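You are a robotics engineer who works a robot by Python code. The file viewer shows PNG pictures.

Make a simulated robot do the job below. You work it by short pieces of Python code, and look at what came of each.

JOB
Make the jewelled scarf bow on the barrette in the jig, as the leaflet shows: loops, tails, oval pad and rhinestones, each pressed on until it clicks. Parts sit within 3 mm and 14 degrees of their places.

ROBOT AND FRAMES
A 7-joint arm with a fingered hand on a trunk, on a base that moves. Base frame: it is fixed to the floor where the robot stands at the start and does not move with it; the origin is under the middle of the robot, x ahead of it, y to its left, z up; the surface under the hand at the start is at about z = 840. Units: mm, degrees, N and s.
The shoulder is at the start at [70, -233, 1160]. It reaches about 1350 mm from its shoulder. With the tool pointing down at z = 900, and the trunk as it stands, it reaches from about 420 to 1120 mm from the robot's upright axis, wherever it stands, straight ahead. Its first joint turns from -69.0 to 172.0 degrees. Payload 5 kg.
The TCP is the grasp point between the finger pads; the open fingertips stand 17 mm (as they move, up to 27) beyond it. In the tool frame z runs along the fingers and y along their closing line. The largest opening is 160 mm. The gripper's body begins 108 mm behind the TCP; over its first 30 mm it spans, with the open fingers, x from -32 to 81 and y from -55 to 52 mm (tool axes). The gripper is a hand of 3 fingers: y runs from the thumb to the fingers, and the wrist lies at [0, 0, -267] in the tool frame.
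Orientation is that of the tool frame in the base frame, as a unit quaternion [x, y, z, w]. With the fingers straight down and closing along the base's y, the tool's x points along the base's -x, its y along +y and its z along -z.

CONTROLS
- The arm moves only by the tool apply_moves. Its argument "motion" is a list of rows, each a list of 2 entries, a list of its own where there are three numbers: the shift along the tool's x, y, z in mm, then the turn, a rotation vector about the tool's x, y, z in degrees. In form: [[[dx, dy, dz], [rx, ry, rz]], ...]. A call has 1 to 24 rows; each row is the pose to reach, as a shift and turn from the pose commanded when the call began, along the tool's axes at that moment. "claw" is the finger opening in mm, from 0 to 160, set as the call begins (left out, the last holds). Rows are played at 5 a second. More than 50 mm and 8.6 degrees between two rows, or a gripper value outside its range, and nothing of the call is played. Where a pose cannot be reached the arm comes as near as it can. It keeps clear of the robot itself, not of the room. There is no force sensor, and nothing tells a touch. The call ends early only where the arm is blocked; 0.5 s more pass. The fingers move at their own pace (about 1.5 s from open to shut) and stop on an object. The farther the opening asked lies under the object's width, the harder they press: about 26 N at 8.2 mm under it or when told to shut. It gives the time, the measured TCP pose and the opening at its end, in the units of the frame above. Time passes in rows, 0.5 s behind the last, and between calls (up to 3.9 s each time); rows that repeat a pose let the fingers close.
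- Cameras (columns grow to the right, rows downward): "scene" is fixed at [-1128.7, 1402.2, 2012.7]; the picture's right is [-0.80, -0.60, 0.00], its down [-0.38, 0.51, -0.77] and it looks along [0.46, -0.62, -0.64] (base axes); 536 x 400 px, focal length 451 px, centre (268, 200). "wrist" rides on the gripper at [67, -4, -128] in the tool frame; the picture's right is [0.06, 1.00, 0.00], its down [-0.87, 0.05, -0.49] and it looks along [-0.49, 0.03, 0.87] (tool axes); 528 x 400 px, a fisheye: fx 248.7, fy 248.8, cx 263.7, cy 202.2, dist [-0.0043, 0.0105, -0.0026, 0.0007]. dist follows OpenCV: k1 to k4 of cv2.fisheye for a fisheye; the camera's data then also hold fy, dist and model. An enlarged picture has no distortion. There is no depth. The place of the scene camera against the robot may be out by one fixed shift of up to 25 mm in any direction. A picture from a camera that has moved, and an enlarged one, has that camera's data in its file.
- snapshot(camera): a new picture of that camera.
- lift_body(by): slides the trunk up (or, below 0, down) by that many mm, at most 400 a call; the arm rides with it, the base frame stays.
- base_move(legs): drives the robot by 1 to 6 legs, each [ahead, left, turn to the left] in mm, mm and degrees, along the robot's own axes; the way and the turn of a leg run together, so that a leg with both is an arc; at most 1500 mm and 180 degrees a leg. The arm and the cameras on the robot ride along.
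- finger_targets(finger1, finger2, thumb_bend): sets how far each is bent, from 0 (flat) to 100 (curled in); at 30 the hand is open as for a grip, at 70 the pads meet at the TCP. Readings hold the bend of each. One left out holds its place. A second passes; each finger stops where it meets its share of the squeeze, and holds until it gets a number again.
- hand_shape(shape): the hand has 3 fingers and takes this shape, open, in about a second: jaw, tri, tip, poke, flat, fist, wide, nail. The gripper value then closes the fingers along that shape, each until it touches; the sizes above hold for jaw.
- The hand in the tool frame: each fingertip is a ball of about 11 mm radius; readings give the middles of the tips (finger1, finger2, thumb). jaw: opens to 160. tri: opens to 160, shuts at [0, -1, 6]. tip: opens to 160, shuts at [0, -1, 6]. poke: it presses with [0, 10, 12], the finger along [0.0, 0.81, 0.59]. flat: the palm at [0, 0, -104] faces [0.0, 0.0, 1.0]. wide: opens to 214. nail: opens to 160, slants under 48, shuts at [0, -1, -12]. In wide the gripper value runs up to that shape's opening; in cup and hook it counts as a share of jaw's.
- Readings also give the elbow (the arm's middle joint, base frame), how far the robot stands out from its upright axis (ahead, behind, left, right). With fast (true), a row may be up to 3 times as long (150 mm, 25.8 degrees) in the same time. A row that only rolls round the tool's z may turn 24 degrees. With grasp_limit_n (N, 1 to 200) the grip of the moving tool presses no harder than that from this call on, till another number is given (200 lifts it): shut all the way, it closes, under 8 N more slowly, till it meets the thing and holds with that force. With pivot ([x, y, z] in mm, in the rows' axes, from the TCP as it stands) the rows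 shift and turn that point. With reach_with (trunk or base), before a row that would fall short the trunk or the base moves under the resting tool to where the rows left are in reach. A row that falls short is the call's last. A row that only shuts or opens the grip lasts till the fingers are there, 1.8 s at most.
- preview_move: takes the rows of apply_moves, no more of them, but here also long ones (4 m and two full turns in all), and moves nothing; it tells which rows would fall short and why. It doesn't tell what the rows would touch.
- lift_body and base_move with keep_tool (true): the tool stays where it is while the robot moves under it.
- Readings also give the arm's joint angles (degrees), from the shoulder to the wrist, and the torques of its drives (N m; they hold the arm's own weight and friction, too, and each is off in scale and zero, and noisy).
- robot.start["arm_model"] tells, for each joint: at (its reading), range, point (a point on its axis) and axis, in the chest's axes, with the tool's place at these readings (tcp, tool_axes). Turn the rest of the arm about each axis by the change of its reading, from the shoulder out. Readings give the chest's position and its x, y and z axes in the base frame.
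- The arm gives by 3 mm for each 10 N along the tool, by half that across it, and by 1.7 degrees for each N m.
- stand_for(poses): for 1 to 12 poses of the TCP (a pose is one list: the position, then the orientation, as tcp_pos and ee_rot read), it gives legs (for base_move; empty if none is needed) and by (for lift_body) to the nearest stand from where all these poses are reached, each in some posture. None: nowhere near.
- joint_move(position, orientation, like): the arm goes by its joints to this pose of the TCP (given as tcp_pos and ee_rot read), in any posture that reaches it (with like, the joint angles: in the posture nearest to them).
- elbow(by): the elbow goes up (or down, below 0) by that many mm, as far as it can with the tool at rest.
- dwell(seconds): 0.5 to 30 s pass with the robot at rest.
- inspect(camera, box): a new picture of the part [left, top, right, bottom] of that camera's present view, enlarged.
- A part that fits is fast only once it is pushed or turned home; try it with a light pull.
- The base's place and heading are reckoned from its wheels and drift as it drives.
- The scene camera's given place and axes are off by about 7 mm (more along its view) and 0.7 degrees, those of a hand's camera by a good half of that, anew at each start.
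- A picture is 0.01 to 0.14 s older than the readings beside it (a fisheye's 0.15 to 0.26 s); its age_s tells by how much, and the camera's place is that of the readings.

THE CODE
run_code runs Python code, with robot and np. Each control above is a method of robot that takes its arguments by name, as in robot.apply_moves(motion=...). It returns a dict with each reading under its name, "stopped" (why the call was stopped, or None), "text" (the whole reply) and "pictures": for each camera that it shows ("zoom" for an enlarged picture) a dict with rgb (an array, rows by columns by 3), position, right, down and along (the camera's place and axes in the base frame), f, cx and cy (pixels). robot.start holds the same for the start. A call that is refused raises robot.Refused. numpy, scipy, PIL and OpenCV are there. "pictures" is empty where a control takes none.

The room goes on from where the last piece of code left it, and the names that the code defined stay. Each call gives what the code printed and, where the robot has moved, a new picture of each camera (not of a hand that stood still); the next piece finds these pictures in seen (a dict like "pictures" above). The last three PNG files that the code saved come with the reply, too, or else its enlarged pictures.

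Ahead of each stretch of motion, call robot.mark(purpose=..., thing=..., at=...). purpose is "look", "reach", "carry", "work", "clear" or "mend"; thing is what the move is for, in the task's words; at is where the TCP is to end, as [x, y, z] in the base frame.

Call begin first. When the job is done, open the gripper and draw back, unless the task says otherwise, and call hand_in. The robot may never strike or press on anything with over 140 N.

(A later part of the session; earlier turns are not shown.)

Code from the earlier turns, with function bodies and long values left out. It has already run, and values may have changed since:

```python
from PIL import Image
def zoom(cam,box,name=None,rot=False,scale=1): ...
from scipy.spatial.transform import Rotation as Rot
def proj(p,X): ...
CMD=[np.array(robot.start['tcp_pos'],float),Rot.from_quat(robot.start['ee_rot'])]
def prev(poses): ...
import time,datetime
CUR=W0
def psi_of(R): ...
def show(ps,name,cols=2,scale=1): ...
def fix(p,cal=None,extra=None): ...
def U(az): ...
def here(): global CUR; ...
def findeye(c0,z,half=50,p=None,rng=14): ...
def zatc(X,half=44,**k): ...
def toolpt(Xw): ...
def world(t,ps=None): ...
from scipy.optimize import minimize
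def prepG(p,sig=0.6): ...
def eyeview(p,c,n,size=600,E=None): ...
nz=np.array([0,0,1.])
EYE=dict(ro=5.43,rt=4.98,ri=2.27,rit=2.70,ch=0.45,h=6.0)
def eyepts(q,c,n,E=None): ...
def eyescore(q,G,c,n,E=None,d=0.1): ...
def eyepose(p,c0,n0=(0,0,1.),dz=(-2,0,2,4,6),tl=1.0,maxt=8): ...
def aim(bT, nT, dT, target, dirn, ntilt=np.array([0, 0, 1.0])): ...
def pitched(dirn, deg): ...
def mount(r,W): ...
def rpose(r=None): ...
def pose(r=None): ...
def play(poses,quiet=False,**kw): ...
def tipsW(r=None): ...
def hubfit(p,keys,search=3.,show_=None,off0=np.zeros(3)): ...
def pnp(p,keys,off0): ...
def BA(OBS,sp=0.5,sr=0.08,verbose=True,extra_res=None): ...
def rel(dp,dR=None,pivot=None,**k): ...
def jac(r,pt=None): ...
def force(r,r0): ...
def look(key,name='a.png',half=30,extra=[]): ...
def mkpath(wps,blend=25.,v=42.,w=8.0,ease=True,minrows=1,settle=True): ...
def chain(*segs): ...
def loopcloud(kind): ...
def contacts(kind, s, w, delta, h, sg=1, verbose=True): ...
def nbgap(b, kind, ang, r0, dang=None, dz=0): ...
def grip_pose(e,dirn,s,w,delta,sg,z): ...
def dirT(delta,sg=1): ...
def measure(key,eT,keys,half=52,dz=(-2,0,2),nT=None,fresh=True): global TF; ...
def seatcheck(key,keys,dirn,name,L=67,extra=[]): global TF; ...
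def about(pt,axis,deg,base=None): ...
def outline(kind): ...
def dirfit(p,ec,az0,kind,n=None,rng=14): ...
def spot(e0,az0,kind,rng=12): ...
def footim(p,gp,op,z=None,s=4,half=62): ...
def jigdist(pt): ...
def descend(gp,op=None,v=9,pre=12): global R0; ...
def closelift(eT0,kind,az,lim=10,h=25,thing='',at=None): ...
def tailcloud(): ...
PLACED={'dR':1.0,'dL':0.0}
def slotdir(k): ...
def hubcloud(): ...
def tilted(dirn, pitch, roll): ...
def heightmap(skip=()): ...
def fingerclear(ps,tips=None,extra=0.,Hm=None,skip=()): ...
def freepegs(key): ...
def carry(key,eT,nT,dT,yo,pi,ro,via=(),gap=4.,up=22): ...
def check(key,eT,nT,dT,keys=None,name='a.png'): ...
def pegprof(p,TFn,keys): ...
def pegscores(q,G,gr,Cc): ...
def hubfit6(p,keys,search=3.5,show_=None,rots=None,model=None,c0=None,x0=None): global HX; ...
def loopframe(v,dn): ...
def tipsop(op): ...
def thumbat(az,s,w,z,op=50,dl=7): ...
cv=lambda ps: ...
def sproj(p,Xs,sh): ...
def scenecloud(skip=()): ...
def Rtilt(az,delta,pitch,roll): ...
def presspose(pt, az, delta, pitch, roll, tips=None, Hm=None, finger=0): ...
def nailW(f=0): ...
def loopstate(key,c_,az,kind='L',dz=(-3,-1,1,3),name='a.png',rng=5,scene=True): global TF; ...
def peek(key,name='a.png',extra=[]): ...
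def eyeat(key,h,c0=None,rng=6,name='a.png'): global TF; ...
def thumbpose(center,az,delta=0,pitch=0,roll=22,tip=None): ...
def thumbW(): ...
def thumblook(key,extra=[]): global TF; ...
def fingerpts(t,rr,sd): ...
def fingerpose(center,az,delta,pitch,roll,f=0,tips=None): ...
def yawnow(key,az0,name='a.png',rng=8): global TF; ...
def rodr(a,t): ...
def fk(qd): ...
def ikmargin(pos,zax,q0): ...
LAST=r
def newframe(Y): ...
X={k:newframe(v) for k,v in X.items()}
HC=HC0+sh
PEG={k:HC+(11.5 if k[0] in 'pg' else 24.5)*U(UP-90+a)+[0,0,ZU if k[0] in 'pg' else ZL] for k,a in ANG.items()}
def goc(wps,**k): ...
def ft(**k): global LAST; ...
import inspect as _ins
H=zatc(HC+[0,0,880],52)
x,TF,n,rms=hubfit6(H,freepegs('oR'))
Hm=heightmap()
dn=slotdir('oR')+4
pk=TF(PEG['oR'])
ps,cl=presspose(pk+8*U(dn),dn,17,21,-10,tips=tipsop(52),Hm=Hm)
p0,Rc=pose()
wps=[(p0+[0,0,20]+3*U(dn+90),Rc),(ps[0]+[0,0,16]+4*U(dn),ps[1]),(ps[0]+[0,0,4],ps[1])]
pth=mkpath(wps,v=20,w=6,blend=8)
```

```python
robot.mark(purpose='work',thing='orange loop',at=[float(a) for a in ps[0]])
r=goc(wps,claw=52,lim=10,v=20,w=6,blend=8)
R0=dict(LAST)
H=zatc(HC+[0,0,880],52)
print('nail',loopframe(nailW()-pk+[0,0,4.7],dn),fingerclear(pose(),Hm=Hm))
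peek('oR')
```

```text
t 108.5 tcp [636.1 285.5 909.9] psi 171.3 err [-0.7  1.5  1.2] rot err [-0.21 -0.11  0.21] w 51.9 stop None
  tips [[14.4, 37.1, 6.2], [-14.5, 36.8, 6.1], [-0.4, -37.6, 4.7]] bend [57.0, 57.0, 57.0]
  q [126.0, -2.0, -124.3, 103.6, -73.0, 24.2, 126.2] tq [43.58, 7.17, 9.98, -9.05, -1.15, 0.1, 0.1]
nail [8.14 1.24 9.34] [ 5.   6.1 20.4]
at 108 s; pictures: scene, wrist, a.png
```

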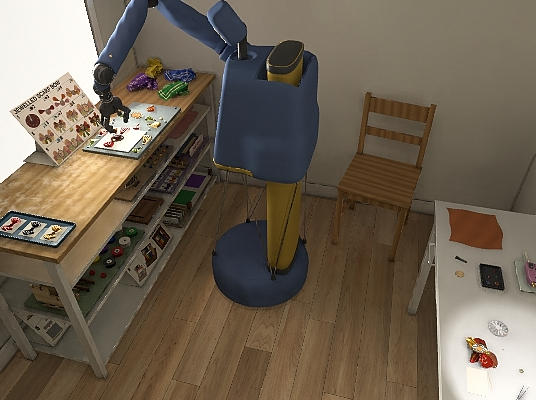

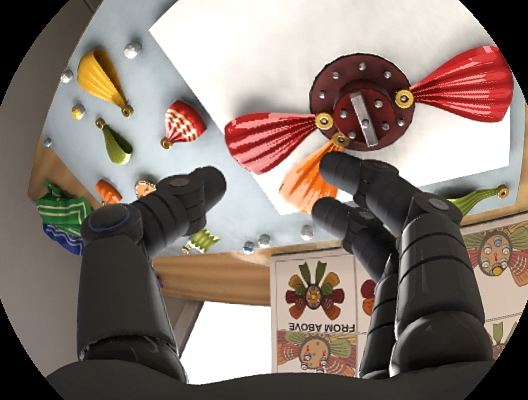

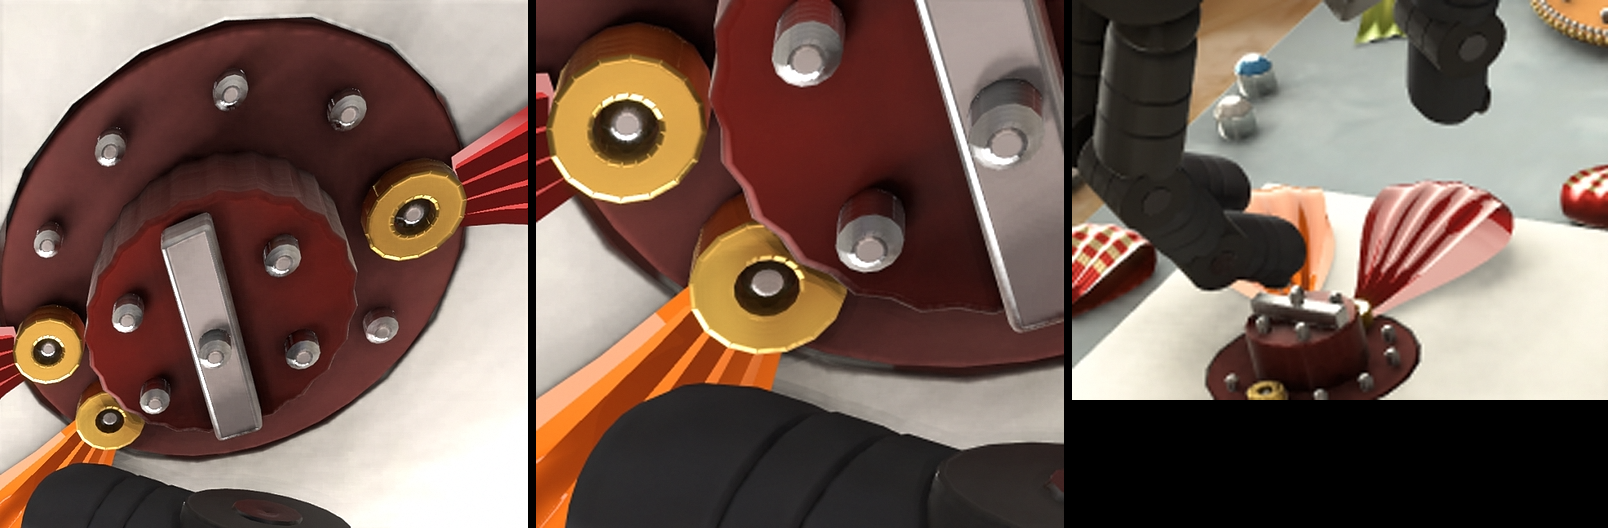

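```python
r=play([(CMD[0]+[0,0,-z],CMD[1]) for z in (4,7,8.5,8.6)])
print(force(LAST,R0),'nail',loopframe(nailW()-pk+[0,0,4.7],dn))
peek('oR')
```

```text
t 109.8 tcp [636.8 286.1 903.8] psi 171.3 err [0.  2.1 3.7] rot err [-0.67  0.15  0.11] w 51.3 stop None
  tips [[14.9, 33.7, 4.8], [-14.5, 36.8, 6.1], [-0.4, -37.6, 4.7]] bend [59.0, 57.0, 57.0]
  q [125.7, -2.0, -124.8, 103.8, -72.0, 23.8, 126.7] tq [39.51, 8.43, 8.54, -6.5, -1.05, -0.22, 0.1]
[-1.4  2.3  6.7] nail [ 5.48 -0.65  6.5 ]
at 110 s; pictures: scene, wrist, a.png
```

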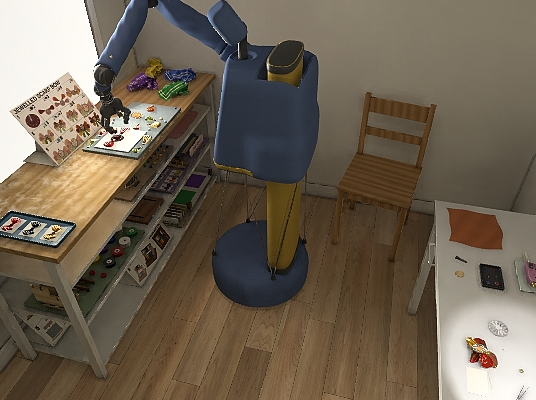

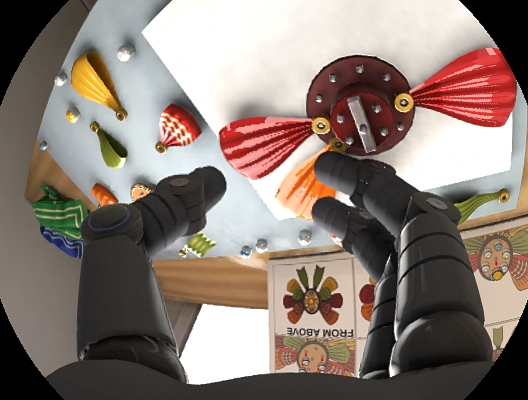

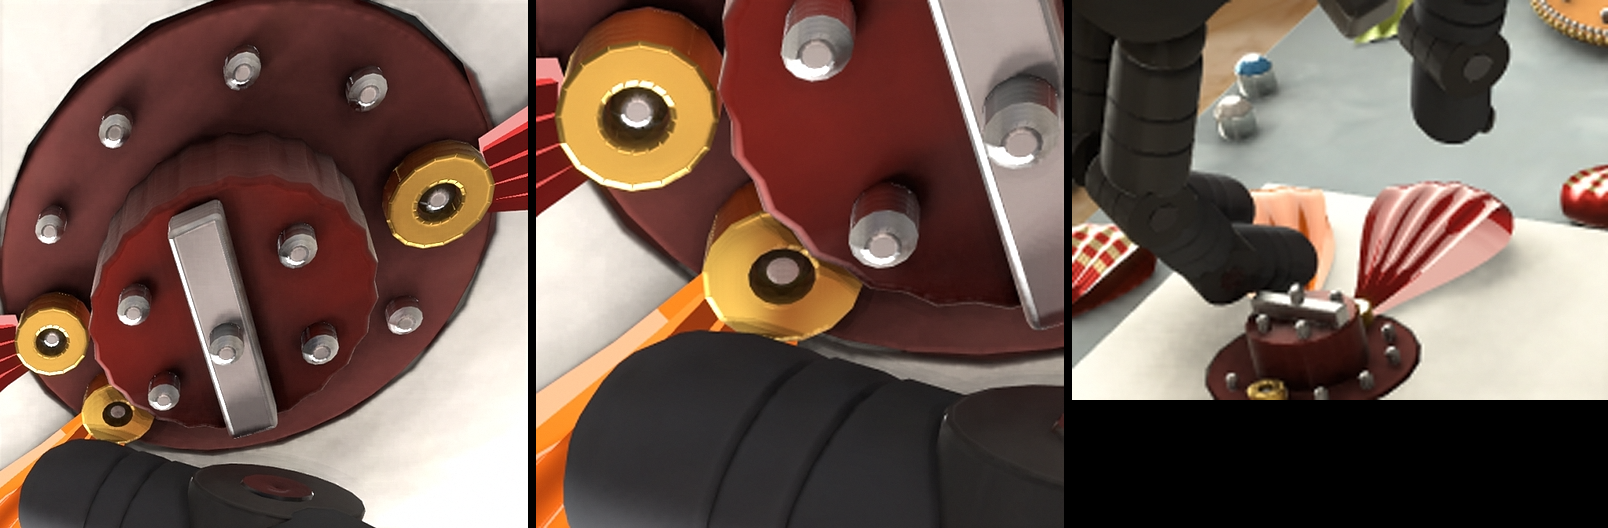

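```python
def placeclear(key,kind,s,w,delta,sg,zoff,yo,pi,ro,depth=3.,Hm=None,extra=0.,ret=False):
    # loop lying at the origin, hand over it; zoff = TCP height over the loop's underside
    e0=np.zeros(3);gp=grip_pose(e0,0,s,w,delta,sg,zoff)
    cs=contacts(kind,s,w,delta,zoff-6,sg,verbose=False);Ri=gp[1].inv()
    tips=[Ri.apply(c[0]-gp[0]) for c in cs];tips=sorted(tips[:2],key=lambda t:-t[0])+[tips[2]]
    bT=Ri.apply(-gp[0]);nT=Ri.apply(nz);dT=Ri.apply(U(0));dn=slotdir(key)+yo
    tp=aim(bT,nT,dT,TF(PEG[key])-[0,0,depth],dn,tilted(dn,pi,ro))
    cl=fingerclear(tp,tips,extra=extra,Hm=Hm)
    return (cl,tp,tips) if ret else cl
Hm=heightmap()
for sg in(1,-1):
  for yo in (0,-3,-5):
    for pi,ro in((12,8),(14,8),(16,8),(12,12),(14,12),(10,14),(18,5),(16,12)):
        print(sg,yo,pi,ro,placeclear('oL','L',48.5,-1,6.5,sg,19.5,yo,pi,ro,Hm=Hm),placeclear('oL','L',48.5,-1,6.5,sg,19.5,yo,pi,ro,Hm=Hm,extra=4))
```

```text
1 0 12 8 [0.8 5.4 5.6] [0.4 3.4 5.1]
1 0 14 8 [1.7 7.1 7.1] [1.4 5.1 6.7]
1 0 16 8 [2.6 8.8 8.7] [2.2 6.8 8.2]
1 0 12 12 [2.7 7.7 2.5] [2.7 6.  1.7]
1 0 14 12 [3.7 9.4 4. ] [3.4 7.5 3.2]
1 0 10 14 [ 2.6  7.  -0.6] [ 2.7  5.4 -1.5]
1 0 18 5 [ 2.1  7.2 12.5] [ 1.4  6.7 12.3]
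1 0 16 12 [ 4.5 11.   5.5] [4.1 9.4 4.7]
1 -3 12 8 [0.7 7.7 5.6] [0.4 5.9 5.1]
1 -3 14 8 [1.8 9.4 7.1] [1.5 5.7 6.7]
1 -3 16 8 [ 2.6 11.1  8.7] [2.3 7.5 8.2]
1 -3 12 12 [ 2.8 11.9  2.5] [2.7 8.7 1.7]
1 -3 14 12 [ 3.6 13.6  4. ] [3.6 9.9 3.2]
1 -3 10 14 [ 2.6 11.6 -0.6] [ 2.8 10.1 -1.5]
1 -3 18 5 [ 1.9 10.8 12.5] [ 1.5  7.3 12.3]
1 -3 16 12 [ 4.5 15.2  5.5] [ 4.3 11.8  4.7]
1 -5 12 8 [ 0.8 11.5  5.6] [0.5 8.4 5.1]
1 -5 14 8 [ 1.7 11.4  7.1] [1.3 9.7 6.7]
1 -5 16 8 [ 2.6 13.1  8.7] [2.  9.5 8.2]
1 -5 12 12 [ 2.7 14.1  2.5] [ 2.7 11.   1.7]
1 -5 14 12 [ 3.6 15.8  4. ] [ 3.5 12.6  3.2]
1 -5 10 14 [ 2.7 17.3 -0.6] [ 2.7 12.7 -1.5]
1 -5 18 5 [ 2.2 12.5 12.5] [ 1.5  9.1 12.3]
1 -5 16 12 [ 4.6 17.4  5.5] [ 4.4 13.9  4.7]
-1 0 12 8 [8.6 3.3 1.7] [8.  2.7 2.2]
-1 0 14 8 [10.4  4.1  3.3] [9.8 3.4 3.8]
-1 0 16 8 [12.2  4.9  4.8] [11.5  4.2  5.3]
-1 0 12 12 [6.2 1.4 4.5] [5.3 0.4 5.2]
-1 0 14 12 [7.9 2.1 6.1] [7.  1.2 6.8]
-1 0 10 14 [ 3.2 -0.4  4.4] [ 2.2 -1.4  5.2]
-1 0 18 5 [15.7  7.1  4.2] [15.3  6.6  4.5]
-1 0 16 12 [9.6 2.9 7.6] [8.7 1.9 8.3]
-1 -3 12 8 [8.6 3.3 2.1] [8.  2.7 2.5]
-1 -3 14 8 [10.4  4.1  3.6] [9.8 3.4 4. ]
-1 -3 16 8 [12.2  4.9  5.1] [11.5  4.2  5.6]
-1 -3 12 12 [6.2 1.4 4.9] [5.3 0.4 5.5]
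-1 -3 14 12 [7.9 2.1 6.4] [7.  1.2 7.1]
-1 -3 10 14 [ 3.2 -0.4  4.8] [ 2.2 -1.4  5.5]
-1 -3 18 5 [15.7  7.1  4.5] [15.3  6.6  4.8]
-1 -3 16 12 [9.6 2.9 8. ] [8.7 1.9 8.6]
-1 -5 12 8 [8.6 3.3 2.5] [8.  2.7 2.7]
-1 -5 14 8 [10.4  4.1  3.9] [9.8 3.4 4.3]
-1 -5 16 8 [12.2  4.9  5.4] [11.5  4.2  5.8]
-1 -5 12 12 [6.2 1.4 5.2] [5.3 0.4 5.8]
-1 -5 14 12 [7.9 2.1 6.7] [7.  1.2 7.3]
-1 -5 10 14 [ 3.2 -0.4  5.1] [ 2.2 -1.4  5.7]
-1 -5 18 5 [15.7  7.1  4.7] [15.3  6.6  5. ]
-1 -5 16 12 [9.6 2.9 8.4] [8.7 1.9 8.8]
at 110 s; pictures: none, as the robot has not moved
```

```python
eO=X['eO2'].copy();azO=125.
gp=grip_pose(eO,azO,48.5,-1,6.5,1,875)
p0,Rc=pose()
hv=(gp[0]+[0,0,32],gp[1])
def midR(Ra,Rb,t):return Ra*Rot.from_rotvec((Ra.inv()*Rb).as_rotvec()*t)
wps=[(p0+[0,0,32],midR(Rc,gp[1],0.04)),(np.r_[gp[0][:2]+0.2*(p0[:2]-gp[0][:2]),945],midR(Rc,gp[1],0.85)),hv]
print(prev(wps)['text'])
robot.mark(purpose='reach',thing='orange loop',at=[float(a) for a in gp[0]])
r=goc(wps,claw=50,lim=10,blend=25)
eO,azO,Fz,im=spot(eO,azO,'L')
gp=grip_pose(eO,azO,48.5,-1,6.5,1,875)
show([im,footim(CUR,gp,50)],'a.png')
print(np.round(gp[0]-pose()[0],1),psi_of(gp[1]),psi_of(pose()[1]))
```

```text
every row is in reach
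fingertips at the last pose, as now bent (base frame): [[683.0, 5.0, 903.0], [661.0, 25.0, 901.0], [727.0, 64.0, 903.0]]
t 114.2 tcp [699.9  34.4 902.9] psi -48.2 err [-0.2  1.2  0.4] rot err [ 0.01 -0.29 -0.13] w 50.1 stop None
  tips [[14.8, 35.3, 5.8], [-15.4, 35.4, 5.3], [-0.4, -37.6, 4.7]] bend [57.0, 57.0, 57.0]
  q [126.3, 40.1, -125.7, 120.4, -66.7, 17.3, -35.0] tq [38.59, -5.09, 14.44, -5.21, -0.05, -0.02, 0.29]
eyelet [722.38  -5.03 863.2 ] 15.7 dir 125.2
[ -3.2   0.1 -27.8] -48.250000000000014 -48.054031872083385
at 114 s; pictures: scene, wrist, a.png
```

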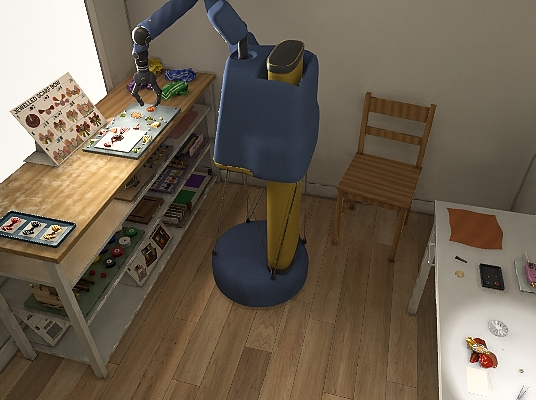

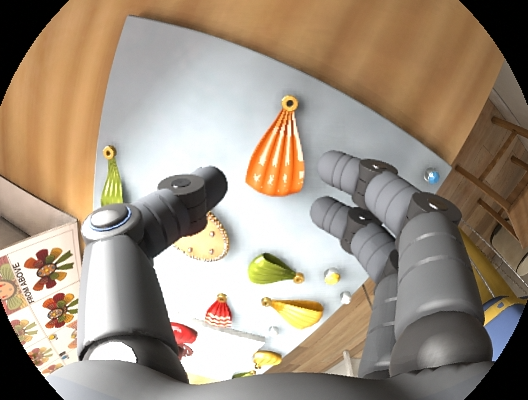

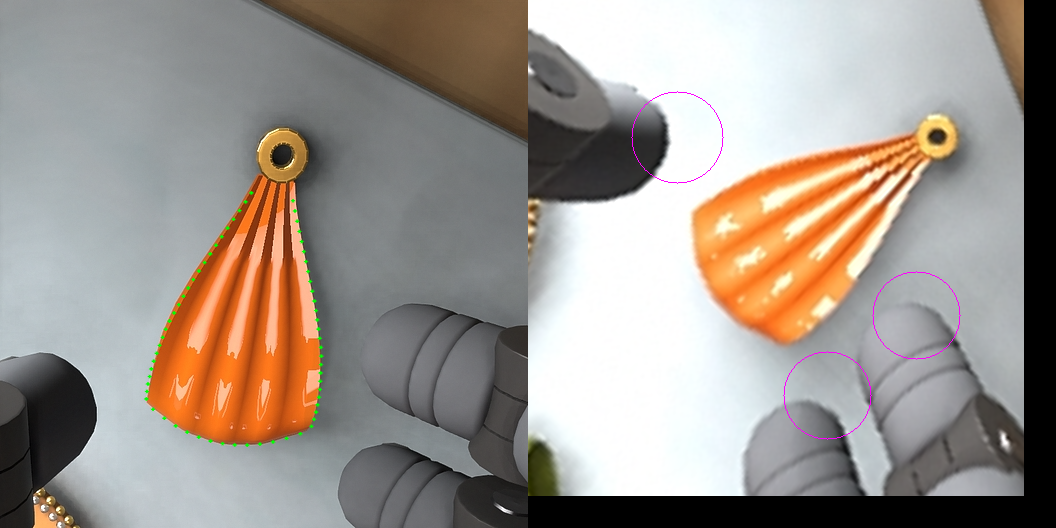

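```python
descend(gp)
e2,az2,Fz,im=spot(eO,azO,'L',rng=5)
print('eyelet in tool',np.round(toolpt(e2),2),'grip offset',loopframe(pose()[0]-e2,az2))
show([im,footim(CUR,pose(),50)],'a.png')
```

```text
t 115.9 tcp [697.4  35.1 877.5] psi -48.1 err [0.5 1.8 2.8] rot err [ 0.15 -0.19 -0.43] w 50.4 stop None
  tips [[14.8, 35.3, 5.8], [-15.4, 35.4, 5.3], [0.0, -37.2, 4.3]] bend [57.0, 57.0, 58.0]
  q [123.9, 39.5, -126.1, 120.3, -66.2, 15.3, -34.5] tq [38.4, -5.74, 12.52, -3.81, -0.13, -0.29, 0.09]
  force [-0.4  0.4  1.9] pose [697.8  34.4 876.4] aim [695.2  35.2 875. ]
eyelet [724.13  -5.53 863.2 ] 16.2 dir 125.1
eyelet in tool [47.32  7.08 13.28] grip offset [47.85 -1.44 13.21]
at 116 s; pictures: scene, wrist, a.png
```

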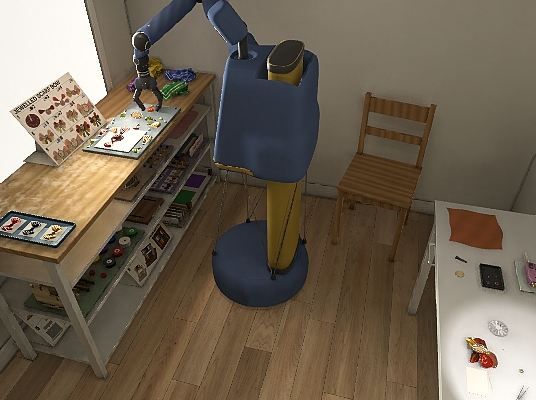

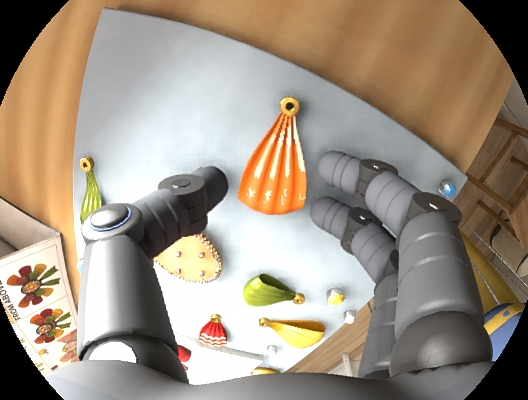

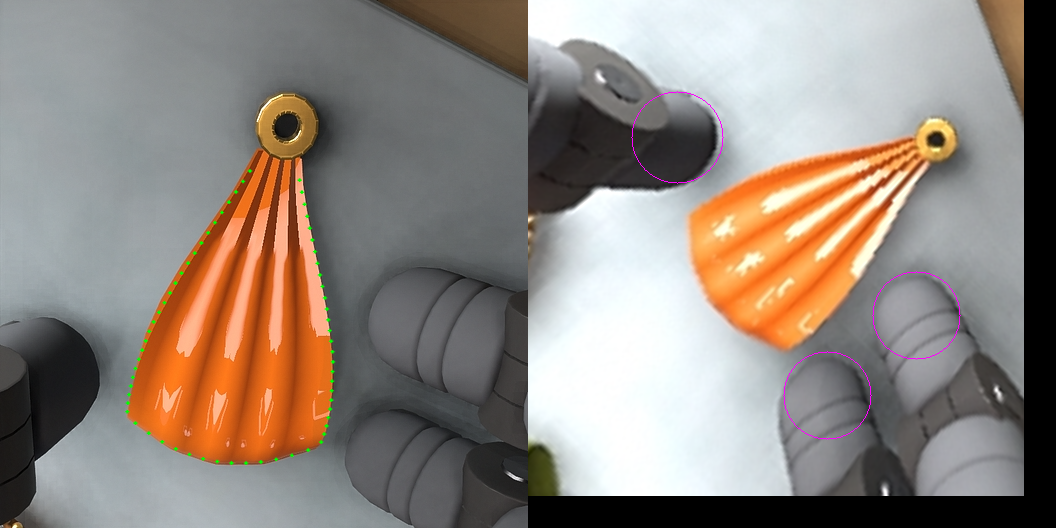

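```python
cl,tp,tips=placeclear('oL','L',48,-1,6.5,1,19.5,-3,14,11,Hm=Hm,ret=True)
print(np.round(tp[0],1),prev([tp])['text'])
eT,nT,dT=closelift(toolpt(e2),'L',az2,10,thing='orange loop',at=tp[0])
```

```text
[629.5 395.1 898.2] every row is in reach
fingertips at the last pose, as now bent (base frame): [[590.0, 394.0, 895.0], [598.0, 421.0, 903.0], [664.0, 389.0, 888.0]]
t 116.6 tcp [697.2  35.  877.7] psi -48.1 err [0.3 1.7 3. ] rot err [ 0.1  -0.3  -0.43] w 38.9 stop None
  tips [[15.2, 31.1, 5.8], [-14.7, 33.1, 5.3], [-0.5, -31.8, 5.6]] bend [60.0, 59.0, 61.0]
  q [123.9, 39.6, -126.1, 120.3, -66.2, 15.3, -34.6] tq [36.48, -5.45, 12.67, -3.59, 0.03, 0.09, 0.28]
t 118.1 tcp [696.2  35.6 900.1] psi -48.1 err [-0.7  2.3  0.3] rot err [ 0.25 -0.24 -0.43] w 28.5 stop None
  tips [[14.8, 20.9, 4.9], [-14.8, 31.0, 7.2], [-0.4, -24.2, 4.0]] bend [65.0, 60.0, 64.0]
  q [125.5, 39.8, -125.0, 120.4, -67.6, 17.1, -34.6] tq [40.24, -6.31, 15.32, -4.31, -0.42, 0.12, 0.04]
eT [43.1   3.96 26.59] nT [ 0.142 -0.057 -0.988] 18.6 dir 133.6 delta -1.7
at 118 s; pictures: scene, wrist, a.png
```

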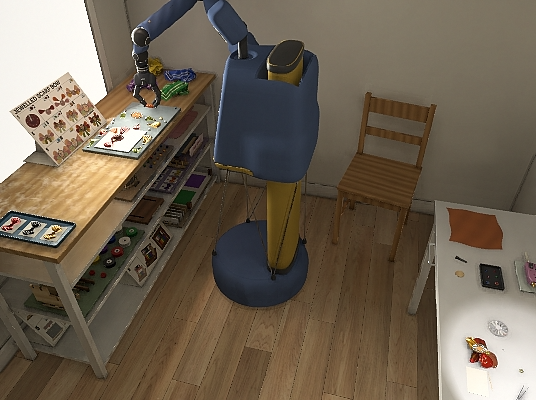

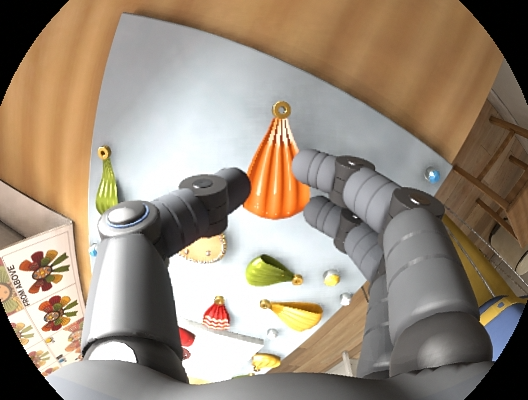

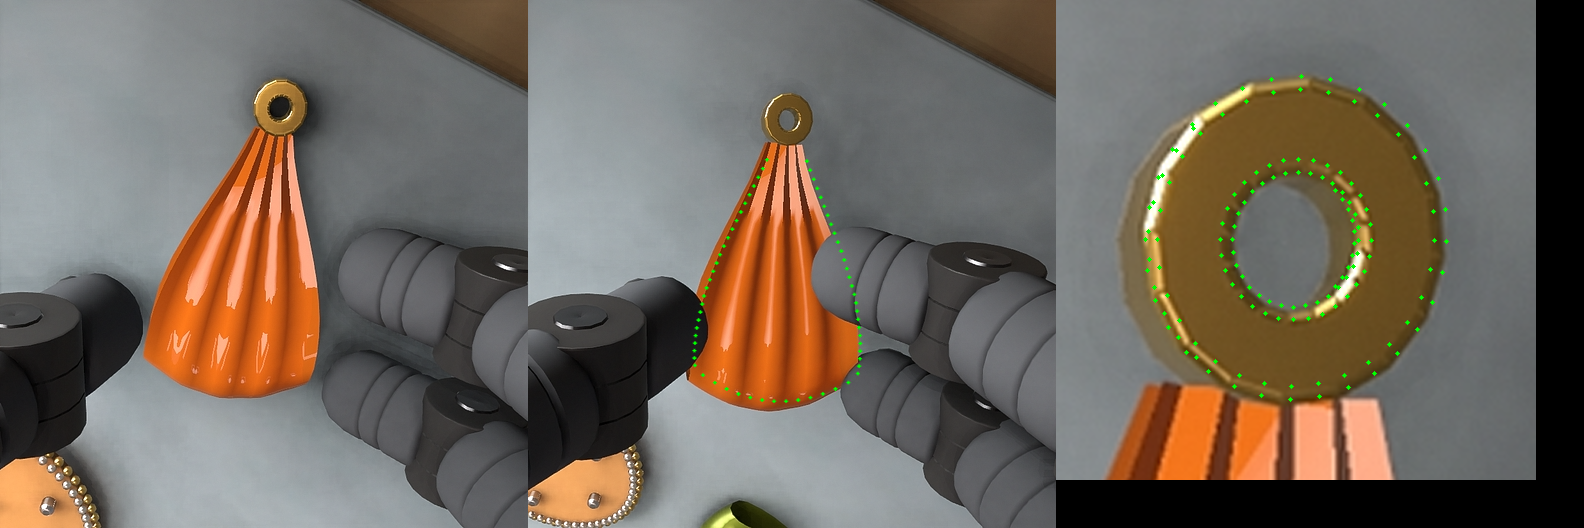

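```python
here()
w=world(eT);c0,s,p=findeye(w,w[2],half=30,rng=4)
c,n,sc=eyepose(p,c0,dz=(-2,0,2,4,6,8),n0=pose()[1].apply([0.26,-0.15,-0.95])/np.linalg.norm([0.26,-0.15,-0.95]),maxt=15)
print(np.round(toolpt(c),2),np.round(pose()[1].inv().apply(n),3),sc,np.round(c,1))
u,v=proj(seen['scene'],pose()[0])[0];print(u,v)
S=zoom('scene',[int(u)-16,int(v)-14,int(u)+16,int(v)+14])
show([eyeview(p,c,n,480),zoom('wrist',[215,90,335,235]),S],'a.png',cols=3)
print(LAST['fingertips'])
```

```text
[42.84  4.06 27.75] [ 0.145 -0.061 -0.987] 18.795949935913086 [721.3   0.9 871.8]
148.2793758786662 99.56969688365713
[[14.8, 20.9, 4.9], [-14.8, 31.0, 7.2], [-0.4, -24.2, 4.0]]
at 118 s; pictures: a.png
```

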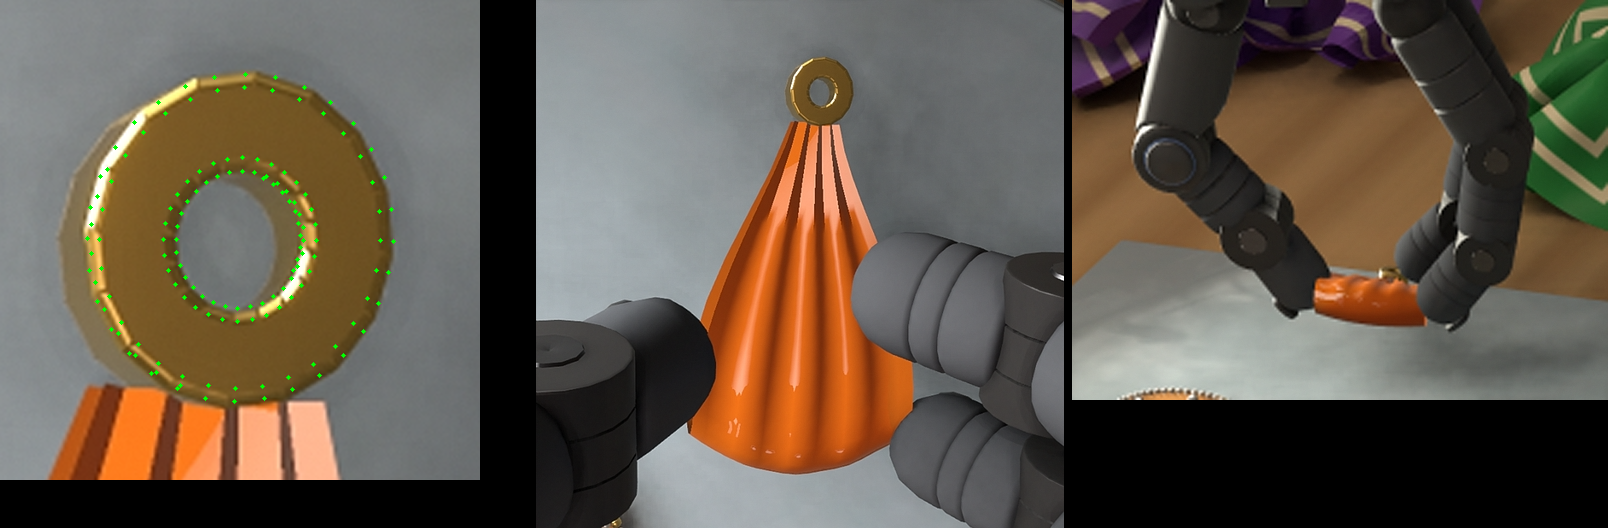

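```python
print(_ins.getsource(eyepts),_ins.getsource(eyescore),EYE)
nT_=np.array([0.2,0.16,-0.97]);nT_/=np.linalg.norm(nT_)
Rr=pose()[1];eW=c.copy()
Fz=zoom('wrist',[205,85,345,240])
best=[]
for nx in (0.1,0.15,0.2,0.25,0.3):
    for ny in (0.05,0.1,0.16,0.22):
        n_=np.array([nx,ny,-1]);n_/=np.linalg.norm(n_)
        a,im=dirfit(Fz,eW,133,'L',n=Rr.apply(n_),rng=6);best.append((nx,ny,a,im))
show([b[3] for b in best if b[1]==0.16 and b[0] in(0.1,0.2,0.3)]+[eyeview(p,c,Rr.apply(nT_),480)],'a.png',cols=4)
print([(b[0],b[1],round(b[2],1)) for b in best])
```

```text
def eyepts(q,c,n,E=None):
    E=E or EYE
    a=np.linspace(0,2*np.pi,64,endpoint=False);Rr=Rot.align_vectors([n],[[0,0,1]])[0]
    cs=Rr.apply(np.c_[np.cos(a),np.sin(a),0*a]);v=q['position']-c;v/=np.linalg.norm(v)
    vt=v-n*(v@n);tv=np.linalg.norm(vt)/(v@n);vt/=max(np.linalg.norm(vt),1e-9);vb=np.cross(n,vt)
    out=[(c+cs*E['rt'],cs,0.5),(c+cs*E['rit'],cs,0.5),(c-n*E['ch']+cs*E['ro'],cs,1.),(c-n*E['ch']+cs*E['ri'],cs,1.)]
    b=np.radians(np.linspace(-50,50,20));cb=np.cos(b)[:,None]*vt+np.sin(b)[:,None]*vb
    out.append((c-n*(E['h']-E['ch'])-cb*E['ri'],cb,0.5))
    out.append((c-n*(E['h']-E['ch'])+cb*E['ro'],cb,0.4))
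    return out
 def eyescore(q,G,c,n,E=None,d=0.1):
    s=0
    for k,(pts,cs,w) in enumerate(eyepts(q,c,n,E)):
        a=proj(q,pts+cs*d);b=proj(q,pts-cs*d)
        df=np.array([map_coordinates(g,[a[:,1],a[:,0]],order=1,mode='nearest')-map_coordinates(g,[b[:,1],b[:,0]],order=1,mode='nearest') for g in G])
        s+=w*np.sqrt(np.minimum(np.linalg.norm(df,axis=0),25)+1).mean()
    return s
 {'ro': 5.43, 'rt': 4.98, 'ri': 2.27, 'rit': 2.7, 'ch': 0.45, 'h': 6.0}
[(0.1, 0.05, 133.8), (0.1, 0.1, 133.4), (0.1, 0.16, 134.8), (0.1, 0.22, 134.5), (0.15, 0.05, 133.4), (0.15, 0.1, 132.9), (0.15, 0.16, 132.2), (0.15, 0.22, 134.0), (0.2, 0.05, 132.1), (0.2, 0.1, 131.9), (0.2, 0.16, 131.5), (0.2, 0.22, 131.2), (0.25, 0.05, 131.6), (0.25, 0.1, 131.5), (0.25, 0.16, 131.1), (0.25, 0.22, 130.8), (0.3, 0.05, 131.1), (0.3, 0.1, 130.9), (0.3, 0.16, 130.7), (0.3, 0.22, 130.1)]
at 118 s; pictures: none, as the robot has not moved
```

```python
import os;print(os.getcwd(),os.path.getmtime('a.png'),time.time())
show([b[3] for b in best if b[1]==0.16 and b[0] in(0.1,0.2,0.3)]+[eyeview(p,c,Rr.apply(nT_),480)],'b.png',cols=2)
print(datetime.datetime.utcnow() if hasattr(datetime,'datetime') else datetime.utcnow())
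```

```text
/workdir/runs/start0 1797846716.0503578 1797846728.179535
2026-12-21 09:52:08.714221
at 118 s; pictures: b.png
```

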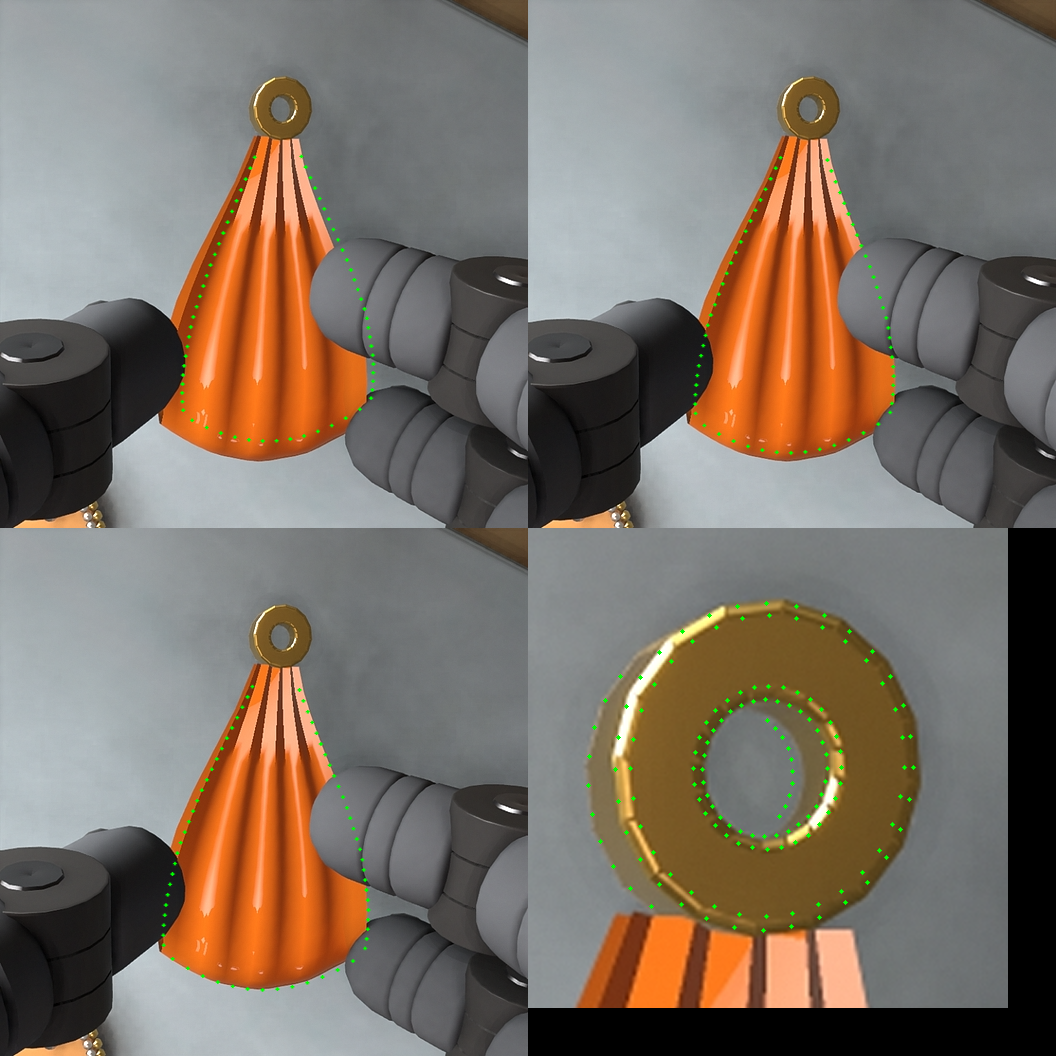

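```python
nT=np.array([0.25,0.15,-0.957]);nT/=np.linalg.norm(nT);eT=toolpt(c)
a,im=dirfit(Fz,eW,131,'L',n=Rr.apply(nT),rng=6)
def dirT_(a,nW,Rr):return Rr.inv().apply(Rot.align_vectors([nW],[nz])[0].apply(U(a)))
dT=dirT_(a,Rr.apply(nT),Rr);print(a,eT,dT)
for yo in(0,-3,-5):
    for pi,ro in((4,2),(6,4),(8,4),(8,7),(10,4),(10,7),(12,4)):
        dn=slotdir('oL')+yo;tp=aim(eT-6*nT,nT,dT,TF(PEG['oL'])-[0,0,3.8],dn,tilted(dn,pi,ro))
        print(yo,pi,ro,fingerclear(tp,Hm=Hm),fingerclear(tp,Hm=Hm,extra=4),np.round(tp[0],1),np.round(tp[1].apply([0,0,1]),2),prev([tp])['text'].split('\n')[0])
```

```text
131.0 [42.83907741  4.06402839 27.7502378 ] [-0.96760747  0.00204036 -0.25245122]
0 4 2 [8.  0.6 1.2] [ 4.3 -3.1  0.4] [629.6 400.6 892.1] [-0.23 -0.12 -0.97] every row is in reach
0 6 4 [12.1  3.5  1.6] [ 7.7 -0.3  0.8] [630.2 399.5 893.5] [-0.25 -0.08 -0.97] every row is in reach
0 8 4 [12.9  5.3  3.4] [9.1 1.5 2.5] [630.  398.6 895. ] [-0.24 -0.05 -0.97] every row is in reach
0 8 7 [16.   7.1  1.4] [11.5  3.3  0.3] [631.4 398.1 894.5] [-0.29 -0.03 -0.96] every row is in reach
0 10 4 [13.9  4.9  5.2] [10.4  3.2  4.3] [629.8 397.6 896.6] [-0.23 -0.01 -0.97] every row is in reach
0 10 7 [17.1  8.8  3.2] [12.5  4.8  2.1] [631.3 397.2 896.1] [-0.28  0.   -0.96] every row is in reach
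0 12 4 [15.1  6.6  6.9] [11.5  4.9  6.1] [629.6 396.6 898.1] [-0.22  0.02 -0.98] every row is in reach
-3 4 2 [11.1  6.1  1.2] [6.5 1.8 0.4] [631.8 399.4 892.1] [-0.23 -0.11 -0.97] every row is in reach
-3 6 4 [14.8  9.   1.6] [10.1  2.3  0.8] [632.4 398.3 893.5] [-0.25 -0.07 -0.97] every row is in reach
-3 8 4 [15.2 10.4  3.4] [11.   4.   2.5] [632.1 397.4 895. ] [-0.24 -0.03 -0.97] every row is in reach
-3 8 7 [17.4 14.7  1.4] [13.5  8.1  0.3] [633.5 396.9 894.5] [-0.29 -0.02 -0.96] every row is in reach
-3 10 4 [16.5  9.5  5.2] [11.9  5.7  4.3] [631.9 396.4 896.6] [-0.23 -0.   -0.97] every row is in reach
-3 10 7 [18.6 13.6  3.2] [14.4  9.9  2.1] [633.3 395.9 896.1] [-0.28  0.02 -0.96] every row is in reach
-3 12 4 [16.4 11.2  6.9] [12.6  7.4  6.1] [631.6 395.4 898.1] [-0.22  0.03 -0.98] every row is in reach
-5 4 2 [13.3  7.9  1.2] [8.6 4.9 0.4] [633.2 398.6 892.1] [-0.24 -0.1  -0.97] every row is in reach
-5 6 4 [15.4 11.1  1.6] [11.2  8.   0.8] [633.7 397.4 893.5] [-0.26 -0.06 -0.97] every row is in reach
-5 8 4 [16.6 13.3  3.4] [12.2  9.3  2.5] [633.5 396.5 895. ] [-0.24 -0.03 -0.97] every row is in reach
-5 8 7 [17.4 14.7  1.4] [15.  13.6  0.3] [634.8 396.  894.5] [-0.29 -0.01 -0.96] every row is in reach
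-5 10 4 [17.4 15.5  5.2] [13.2 10.7  4.3] [633.2 395.6 896.6] [-0.23  0.01 -0.97] every row is in reach
-5 10 7 [18.6 16.9  3.2] [15.8 14.9  2.1] [634.6 395.  896.1] [-0.28  0.03 -0.96] every row is in reach
-5 12 4 [18.2 17.7  6.9] [14.2  9.8  6.1] [632.9 394.5 898.1] [-0.22  0.04 -0.98] every row is in reach
at 118 s; pictures: scene, wrist
```

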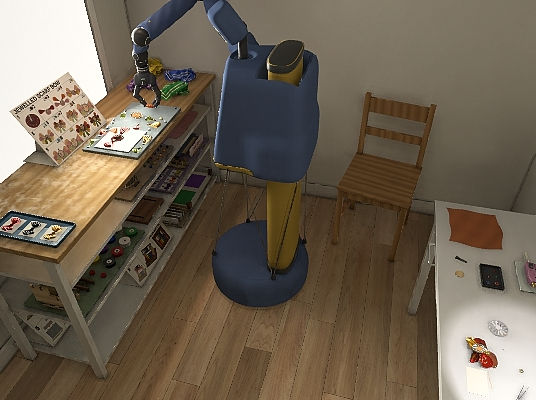

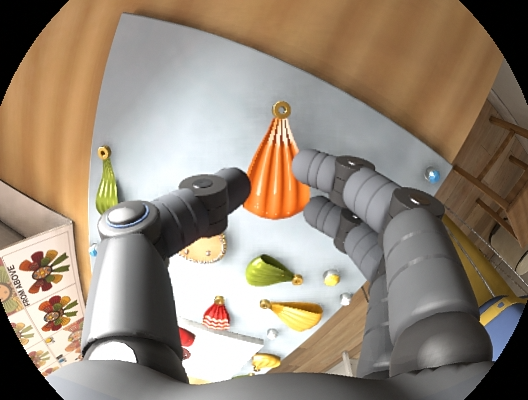

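```python
dn=slotdir('oL')-3.5;tp=aim(eT-6*nT,nT,dT,TF(PEG['oL'])+[0,0,10],dn,tilted(dn,5,2))
p0,Rc=pose()
wps=[(np.array([p0[0]-3,p0[1]+40,942]),midR(Rc,tp[1],0.12)),(np.r_[tp[0][:2]+[12,-8],944],midR(Rc,tp[1],0.95)),tp]
for q_ in mkpath(wps,v=36,blend=22):print(np.round(q_[0],0),np.round(world(eT-6*nT,q_),0))
robot.mark(purpose='carry',thing='orange loop',at=[float(a) for a in tp[0]-[0,0,14]])
r=goc(wps,v=36,blend=22)
H=zatc(HC+[0,0,880],52)
Image.fromarray(CUR['rgb']).resize((1056,800),Image.LANCZOS).save('w.png')
```

```text
[696.  45. 911.] [720.  11. 878.]
[693.  72. 935.] [714.  35. 902.]
[688. 106. 942.] [704.  68. 910.]
[682. 142. 942.] [694. 101. 910.]
[677. 178. 943.] [684. 136. 911.]
[671. 214. 943.] [674. 170. 912.]
[666. 250. 943.] [663. 206. 913.]
[660. 286. 943.] [653. 241. 915.]
[655. 322. 944.] [642. 278. 916.]
[649. 357. 944.] [632. 315. 917.]
[642. 390. 936.] [620. 349. 910.]
[635. 397. 915.] [611. 356. 889.]
[632. 399. 907.] [608. 358. 882.]
[632. 399. 907.] [608. 358. 882.]
t 121.3 tcp [633.3 398.8 907. ] psi -109.4 err [-0.1  2.1 -0.1] rot err [ 0.03 -0.04  0.08] w 29.1 stop None
  tips [[14.8, 20.9, 4.9], [-14.8, 31.0, 7.2], [-0.4, -24.2, 4.0]] bend [65.0, 60.0, 64.0]
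  q [114.9, 2.0, -116.4, 83.8, -70.1, 41.4, 31.6] tq [51.42, 5.13, 14.98, -7.67, -0.44, 0.49, -0.01]
at 121 s; pictures: scene, wrist, w.png
```

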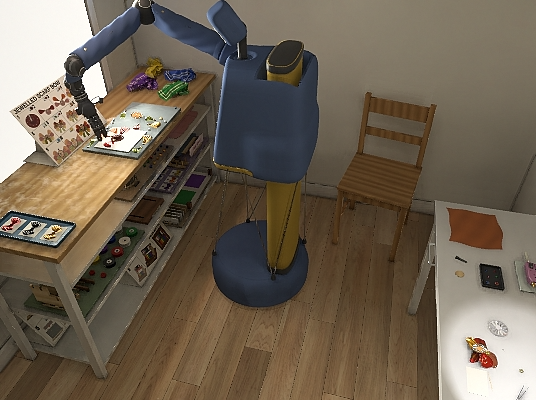

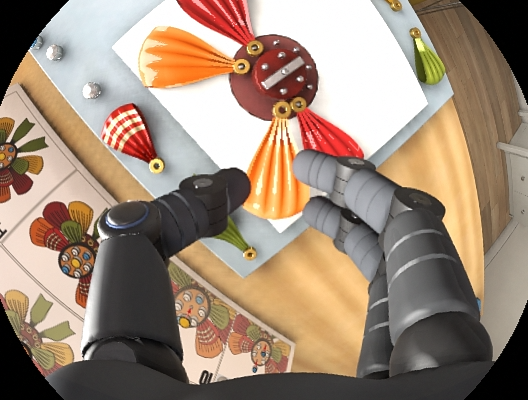

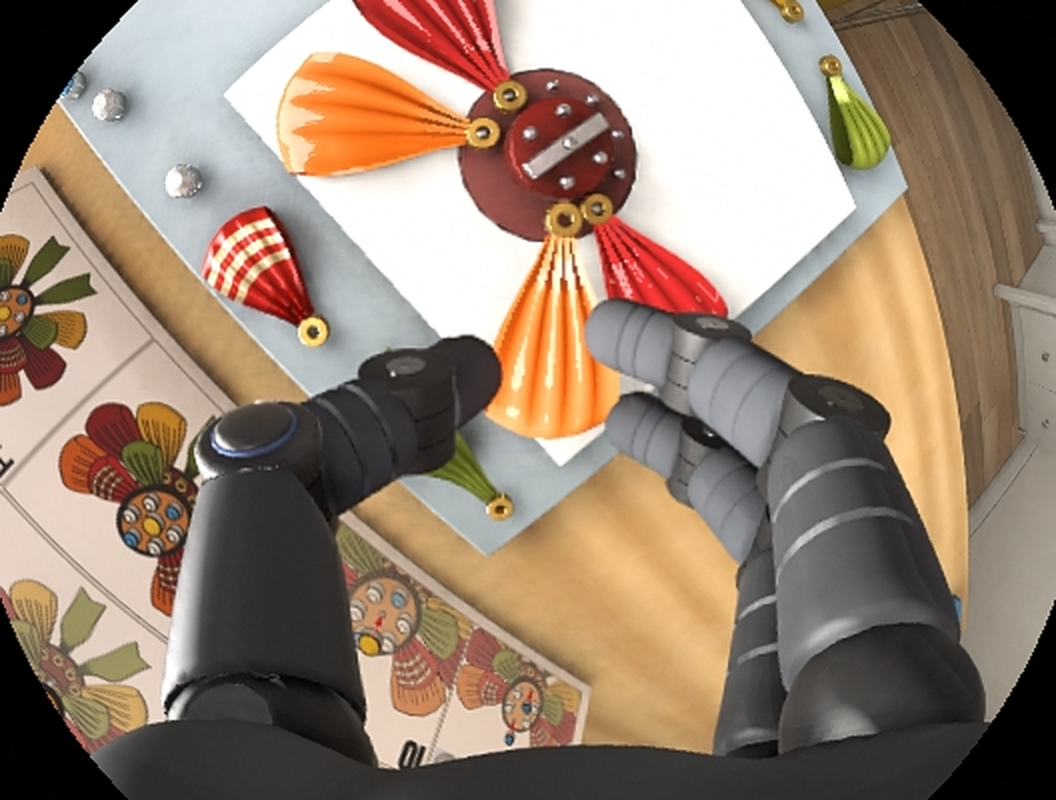

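```python
eT,d,yaw=check('oL',eT,nT,dT)
print(loopframe(d,dn))
```

```text
hub [-1.91 -0.63  0.46  0.05 -0.11 -1.85] 9 0.37 | eT [43.66  3.95 23.19] n(world) [ 0.031 -0.043  0.999] 19.2 | eyelet bottom - peg top [ 1.29 -0.75 14.44]
yaw off -4.0 (by hand -3.9)
[-0.23 -1.48 14.44]
at 121 s; pictures: a.png
```

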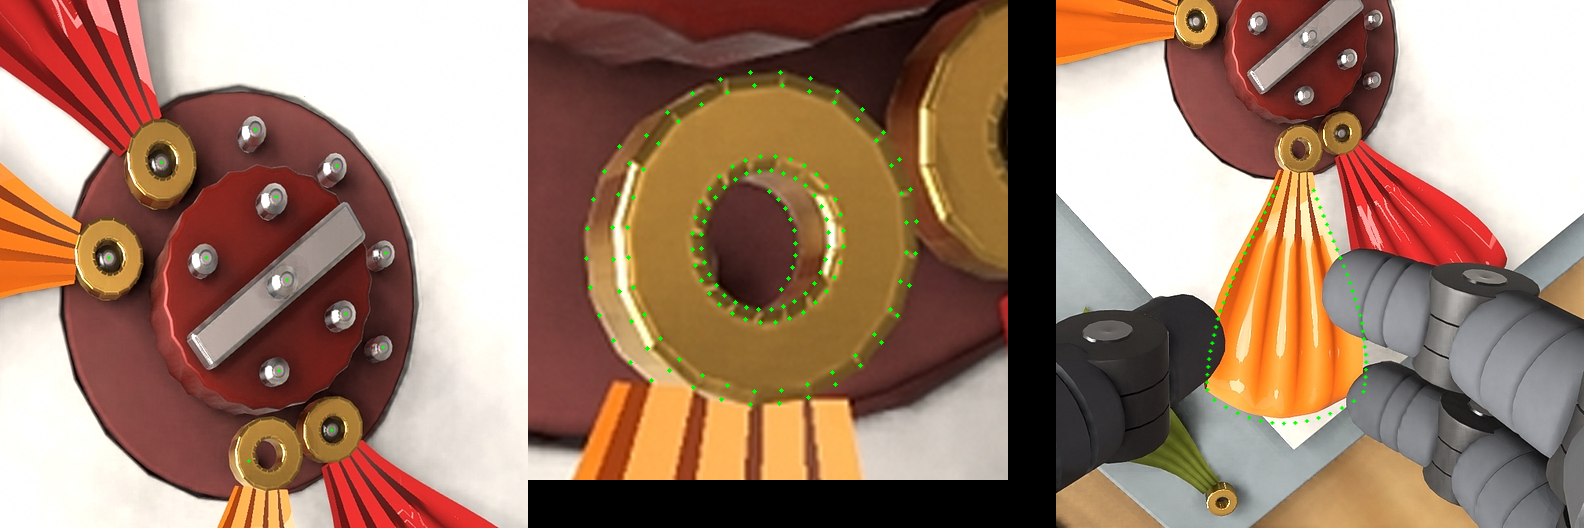

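```python
def eyedepth(eT,nT,zs=np.arange(-4,6.1,1),half=30):
    w=world(eT);p=zatc(w,half);q=fix(p);G=prepG(p,0.5);n=pose()[1].apply(nT)
    d=w-q['position'];d/=np.linalg.norm(d);a=np.cross(d,[1,0,0]);a/=np.linalg.norm(a);b=np.cross(d,a);out=[]
    for z in zs:
        f=lambda x:-eyescore(q,G,w+a*x[0]+b*x[1]+d*z,n)
        st=min([(f((u,v)),(u,v)) for u in np.arange(-.5,.51,.1) for v in np.arange(-.5,.51,.1)])[1]
        s=minimize(f,st,method='Nelder-Mead',options=dict(initial_simplex=np.vstack([st,np.array(st)+np.eye(2)*.05]),xatol=.01,fatol=1e-3))
        out.append((-s.fun,w+a*s.x[0]+b*s.x[1]+d*z))
    print([(round(toolpt(c)[2],1),round(s,2)) for s,c in out])
    s,c=max(out,key=lambda o:o[0]);return toolpt(c),eyeview(p,c,n,528)
eT2,iv=eyedepth(eT,nT,np.arange(-1,8.1,1));print(eT2)
S=zoom('scene',[106,116,132,146])
show([iv,S],'a.png')
d=world(eT2-6*nT)-TF(PEG['oL']);print(d,loopframe(d,dn))
```

```text
[(np.float64(22.2), np.float64(18.24)), (np.float64(23.2), np.float64(18.29)), (np.float64(24.2), np.float64(18.33)), (np.float64(25.2), np.float64(18.1)), (np.float64(26.2), np.float64(17.82)), (np.float64(27.1), np.float64(17.46)), (np.float64(28.1), np.float64(17.03)), (np.float64(29.1), np.float64(16.52)), (np.float64(30.1), np.float64(16.38)), (np.float64(31.1), np.float64(16.38))]
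[43.51052537  4.1428381  24.16844507]
[ 0.93703018 -0.63901734 13.5005045 ] [-0.26 -1.11 13.5 ]
at 121 s; pictures: a.png
```

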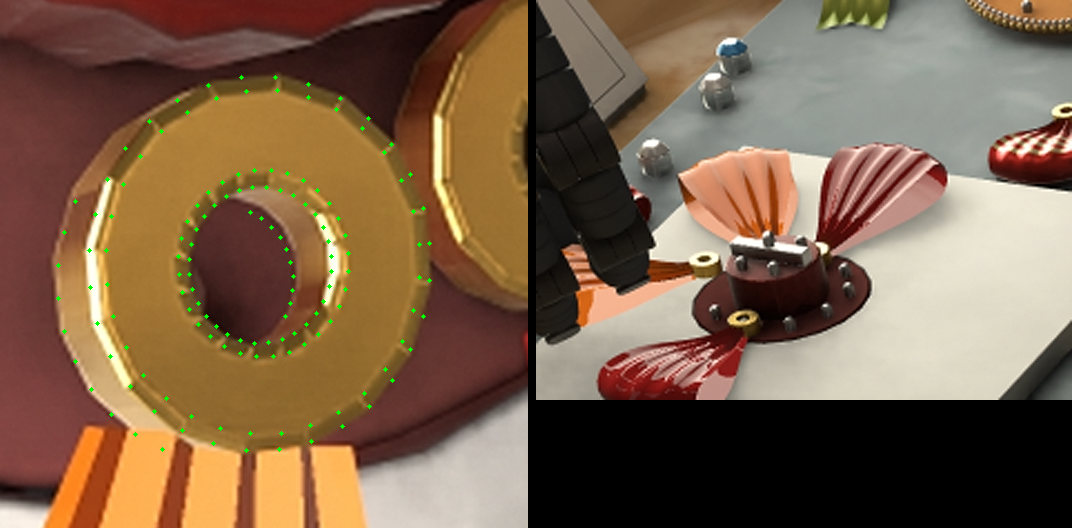

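```python
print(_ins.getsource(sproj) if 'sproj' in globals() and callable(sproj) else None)
Sz=zoom('scene',[110,127,126,143])
def scenetri(Sz,uv,refs,w0):
    off=np.mean([np.array(u_)-proj(Sz,X_)[0] for X_,u_ in refs],0);print('res',[np.round(np.array(u_)-proj(Sz,X_)[0]-off,1) for X_,u_ in refs])
    o=fix(CUR)['position'];d=(w0-o)/np.linalg.norm(w0-o);ts=np.arange(-15,15,.1)
    e=np.linalg.norm(proj(Sz,w0+ts[:,None]*d)+off-uv,axis=1);i=np.argmin(e);print('miss px',round(e[i],1),'px/mm',round(Sz['f']/np.linalg.norm(w0-Sz['position']),1));return w0+ts[i]*d
Image.fromarray(Sz['rgb']).resize((Sz['rgb'].shape[1]*2,Sz['rgb'].shape[0]*2),Image.LANCZOS).save('a.png');print(Sz['rgb'].shape)
```

```text
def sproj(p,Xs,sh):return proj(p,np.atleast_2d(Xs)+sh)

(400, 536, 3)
at 121 s; pictures: a.png
```

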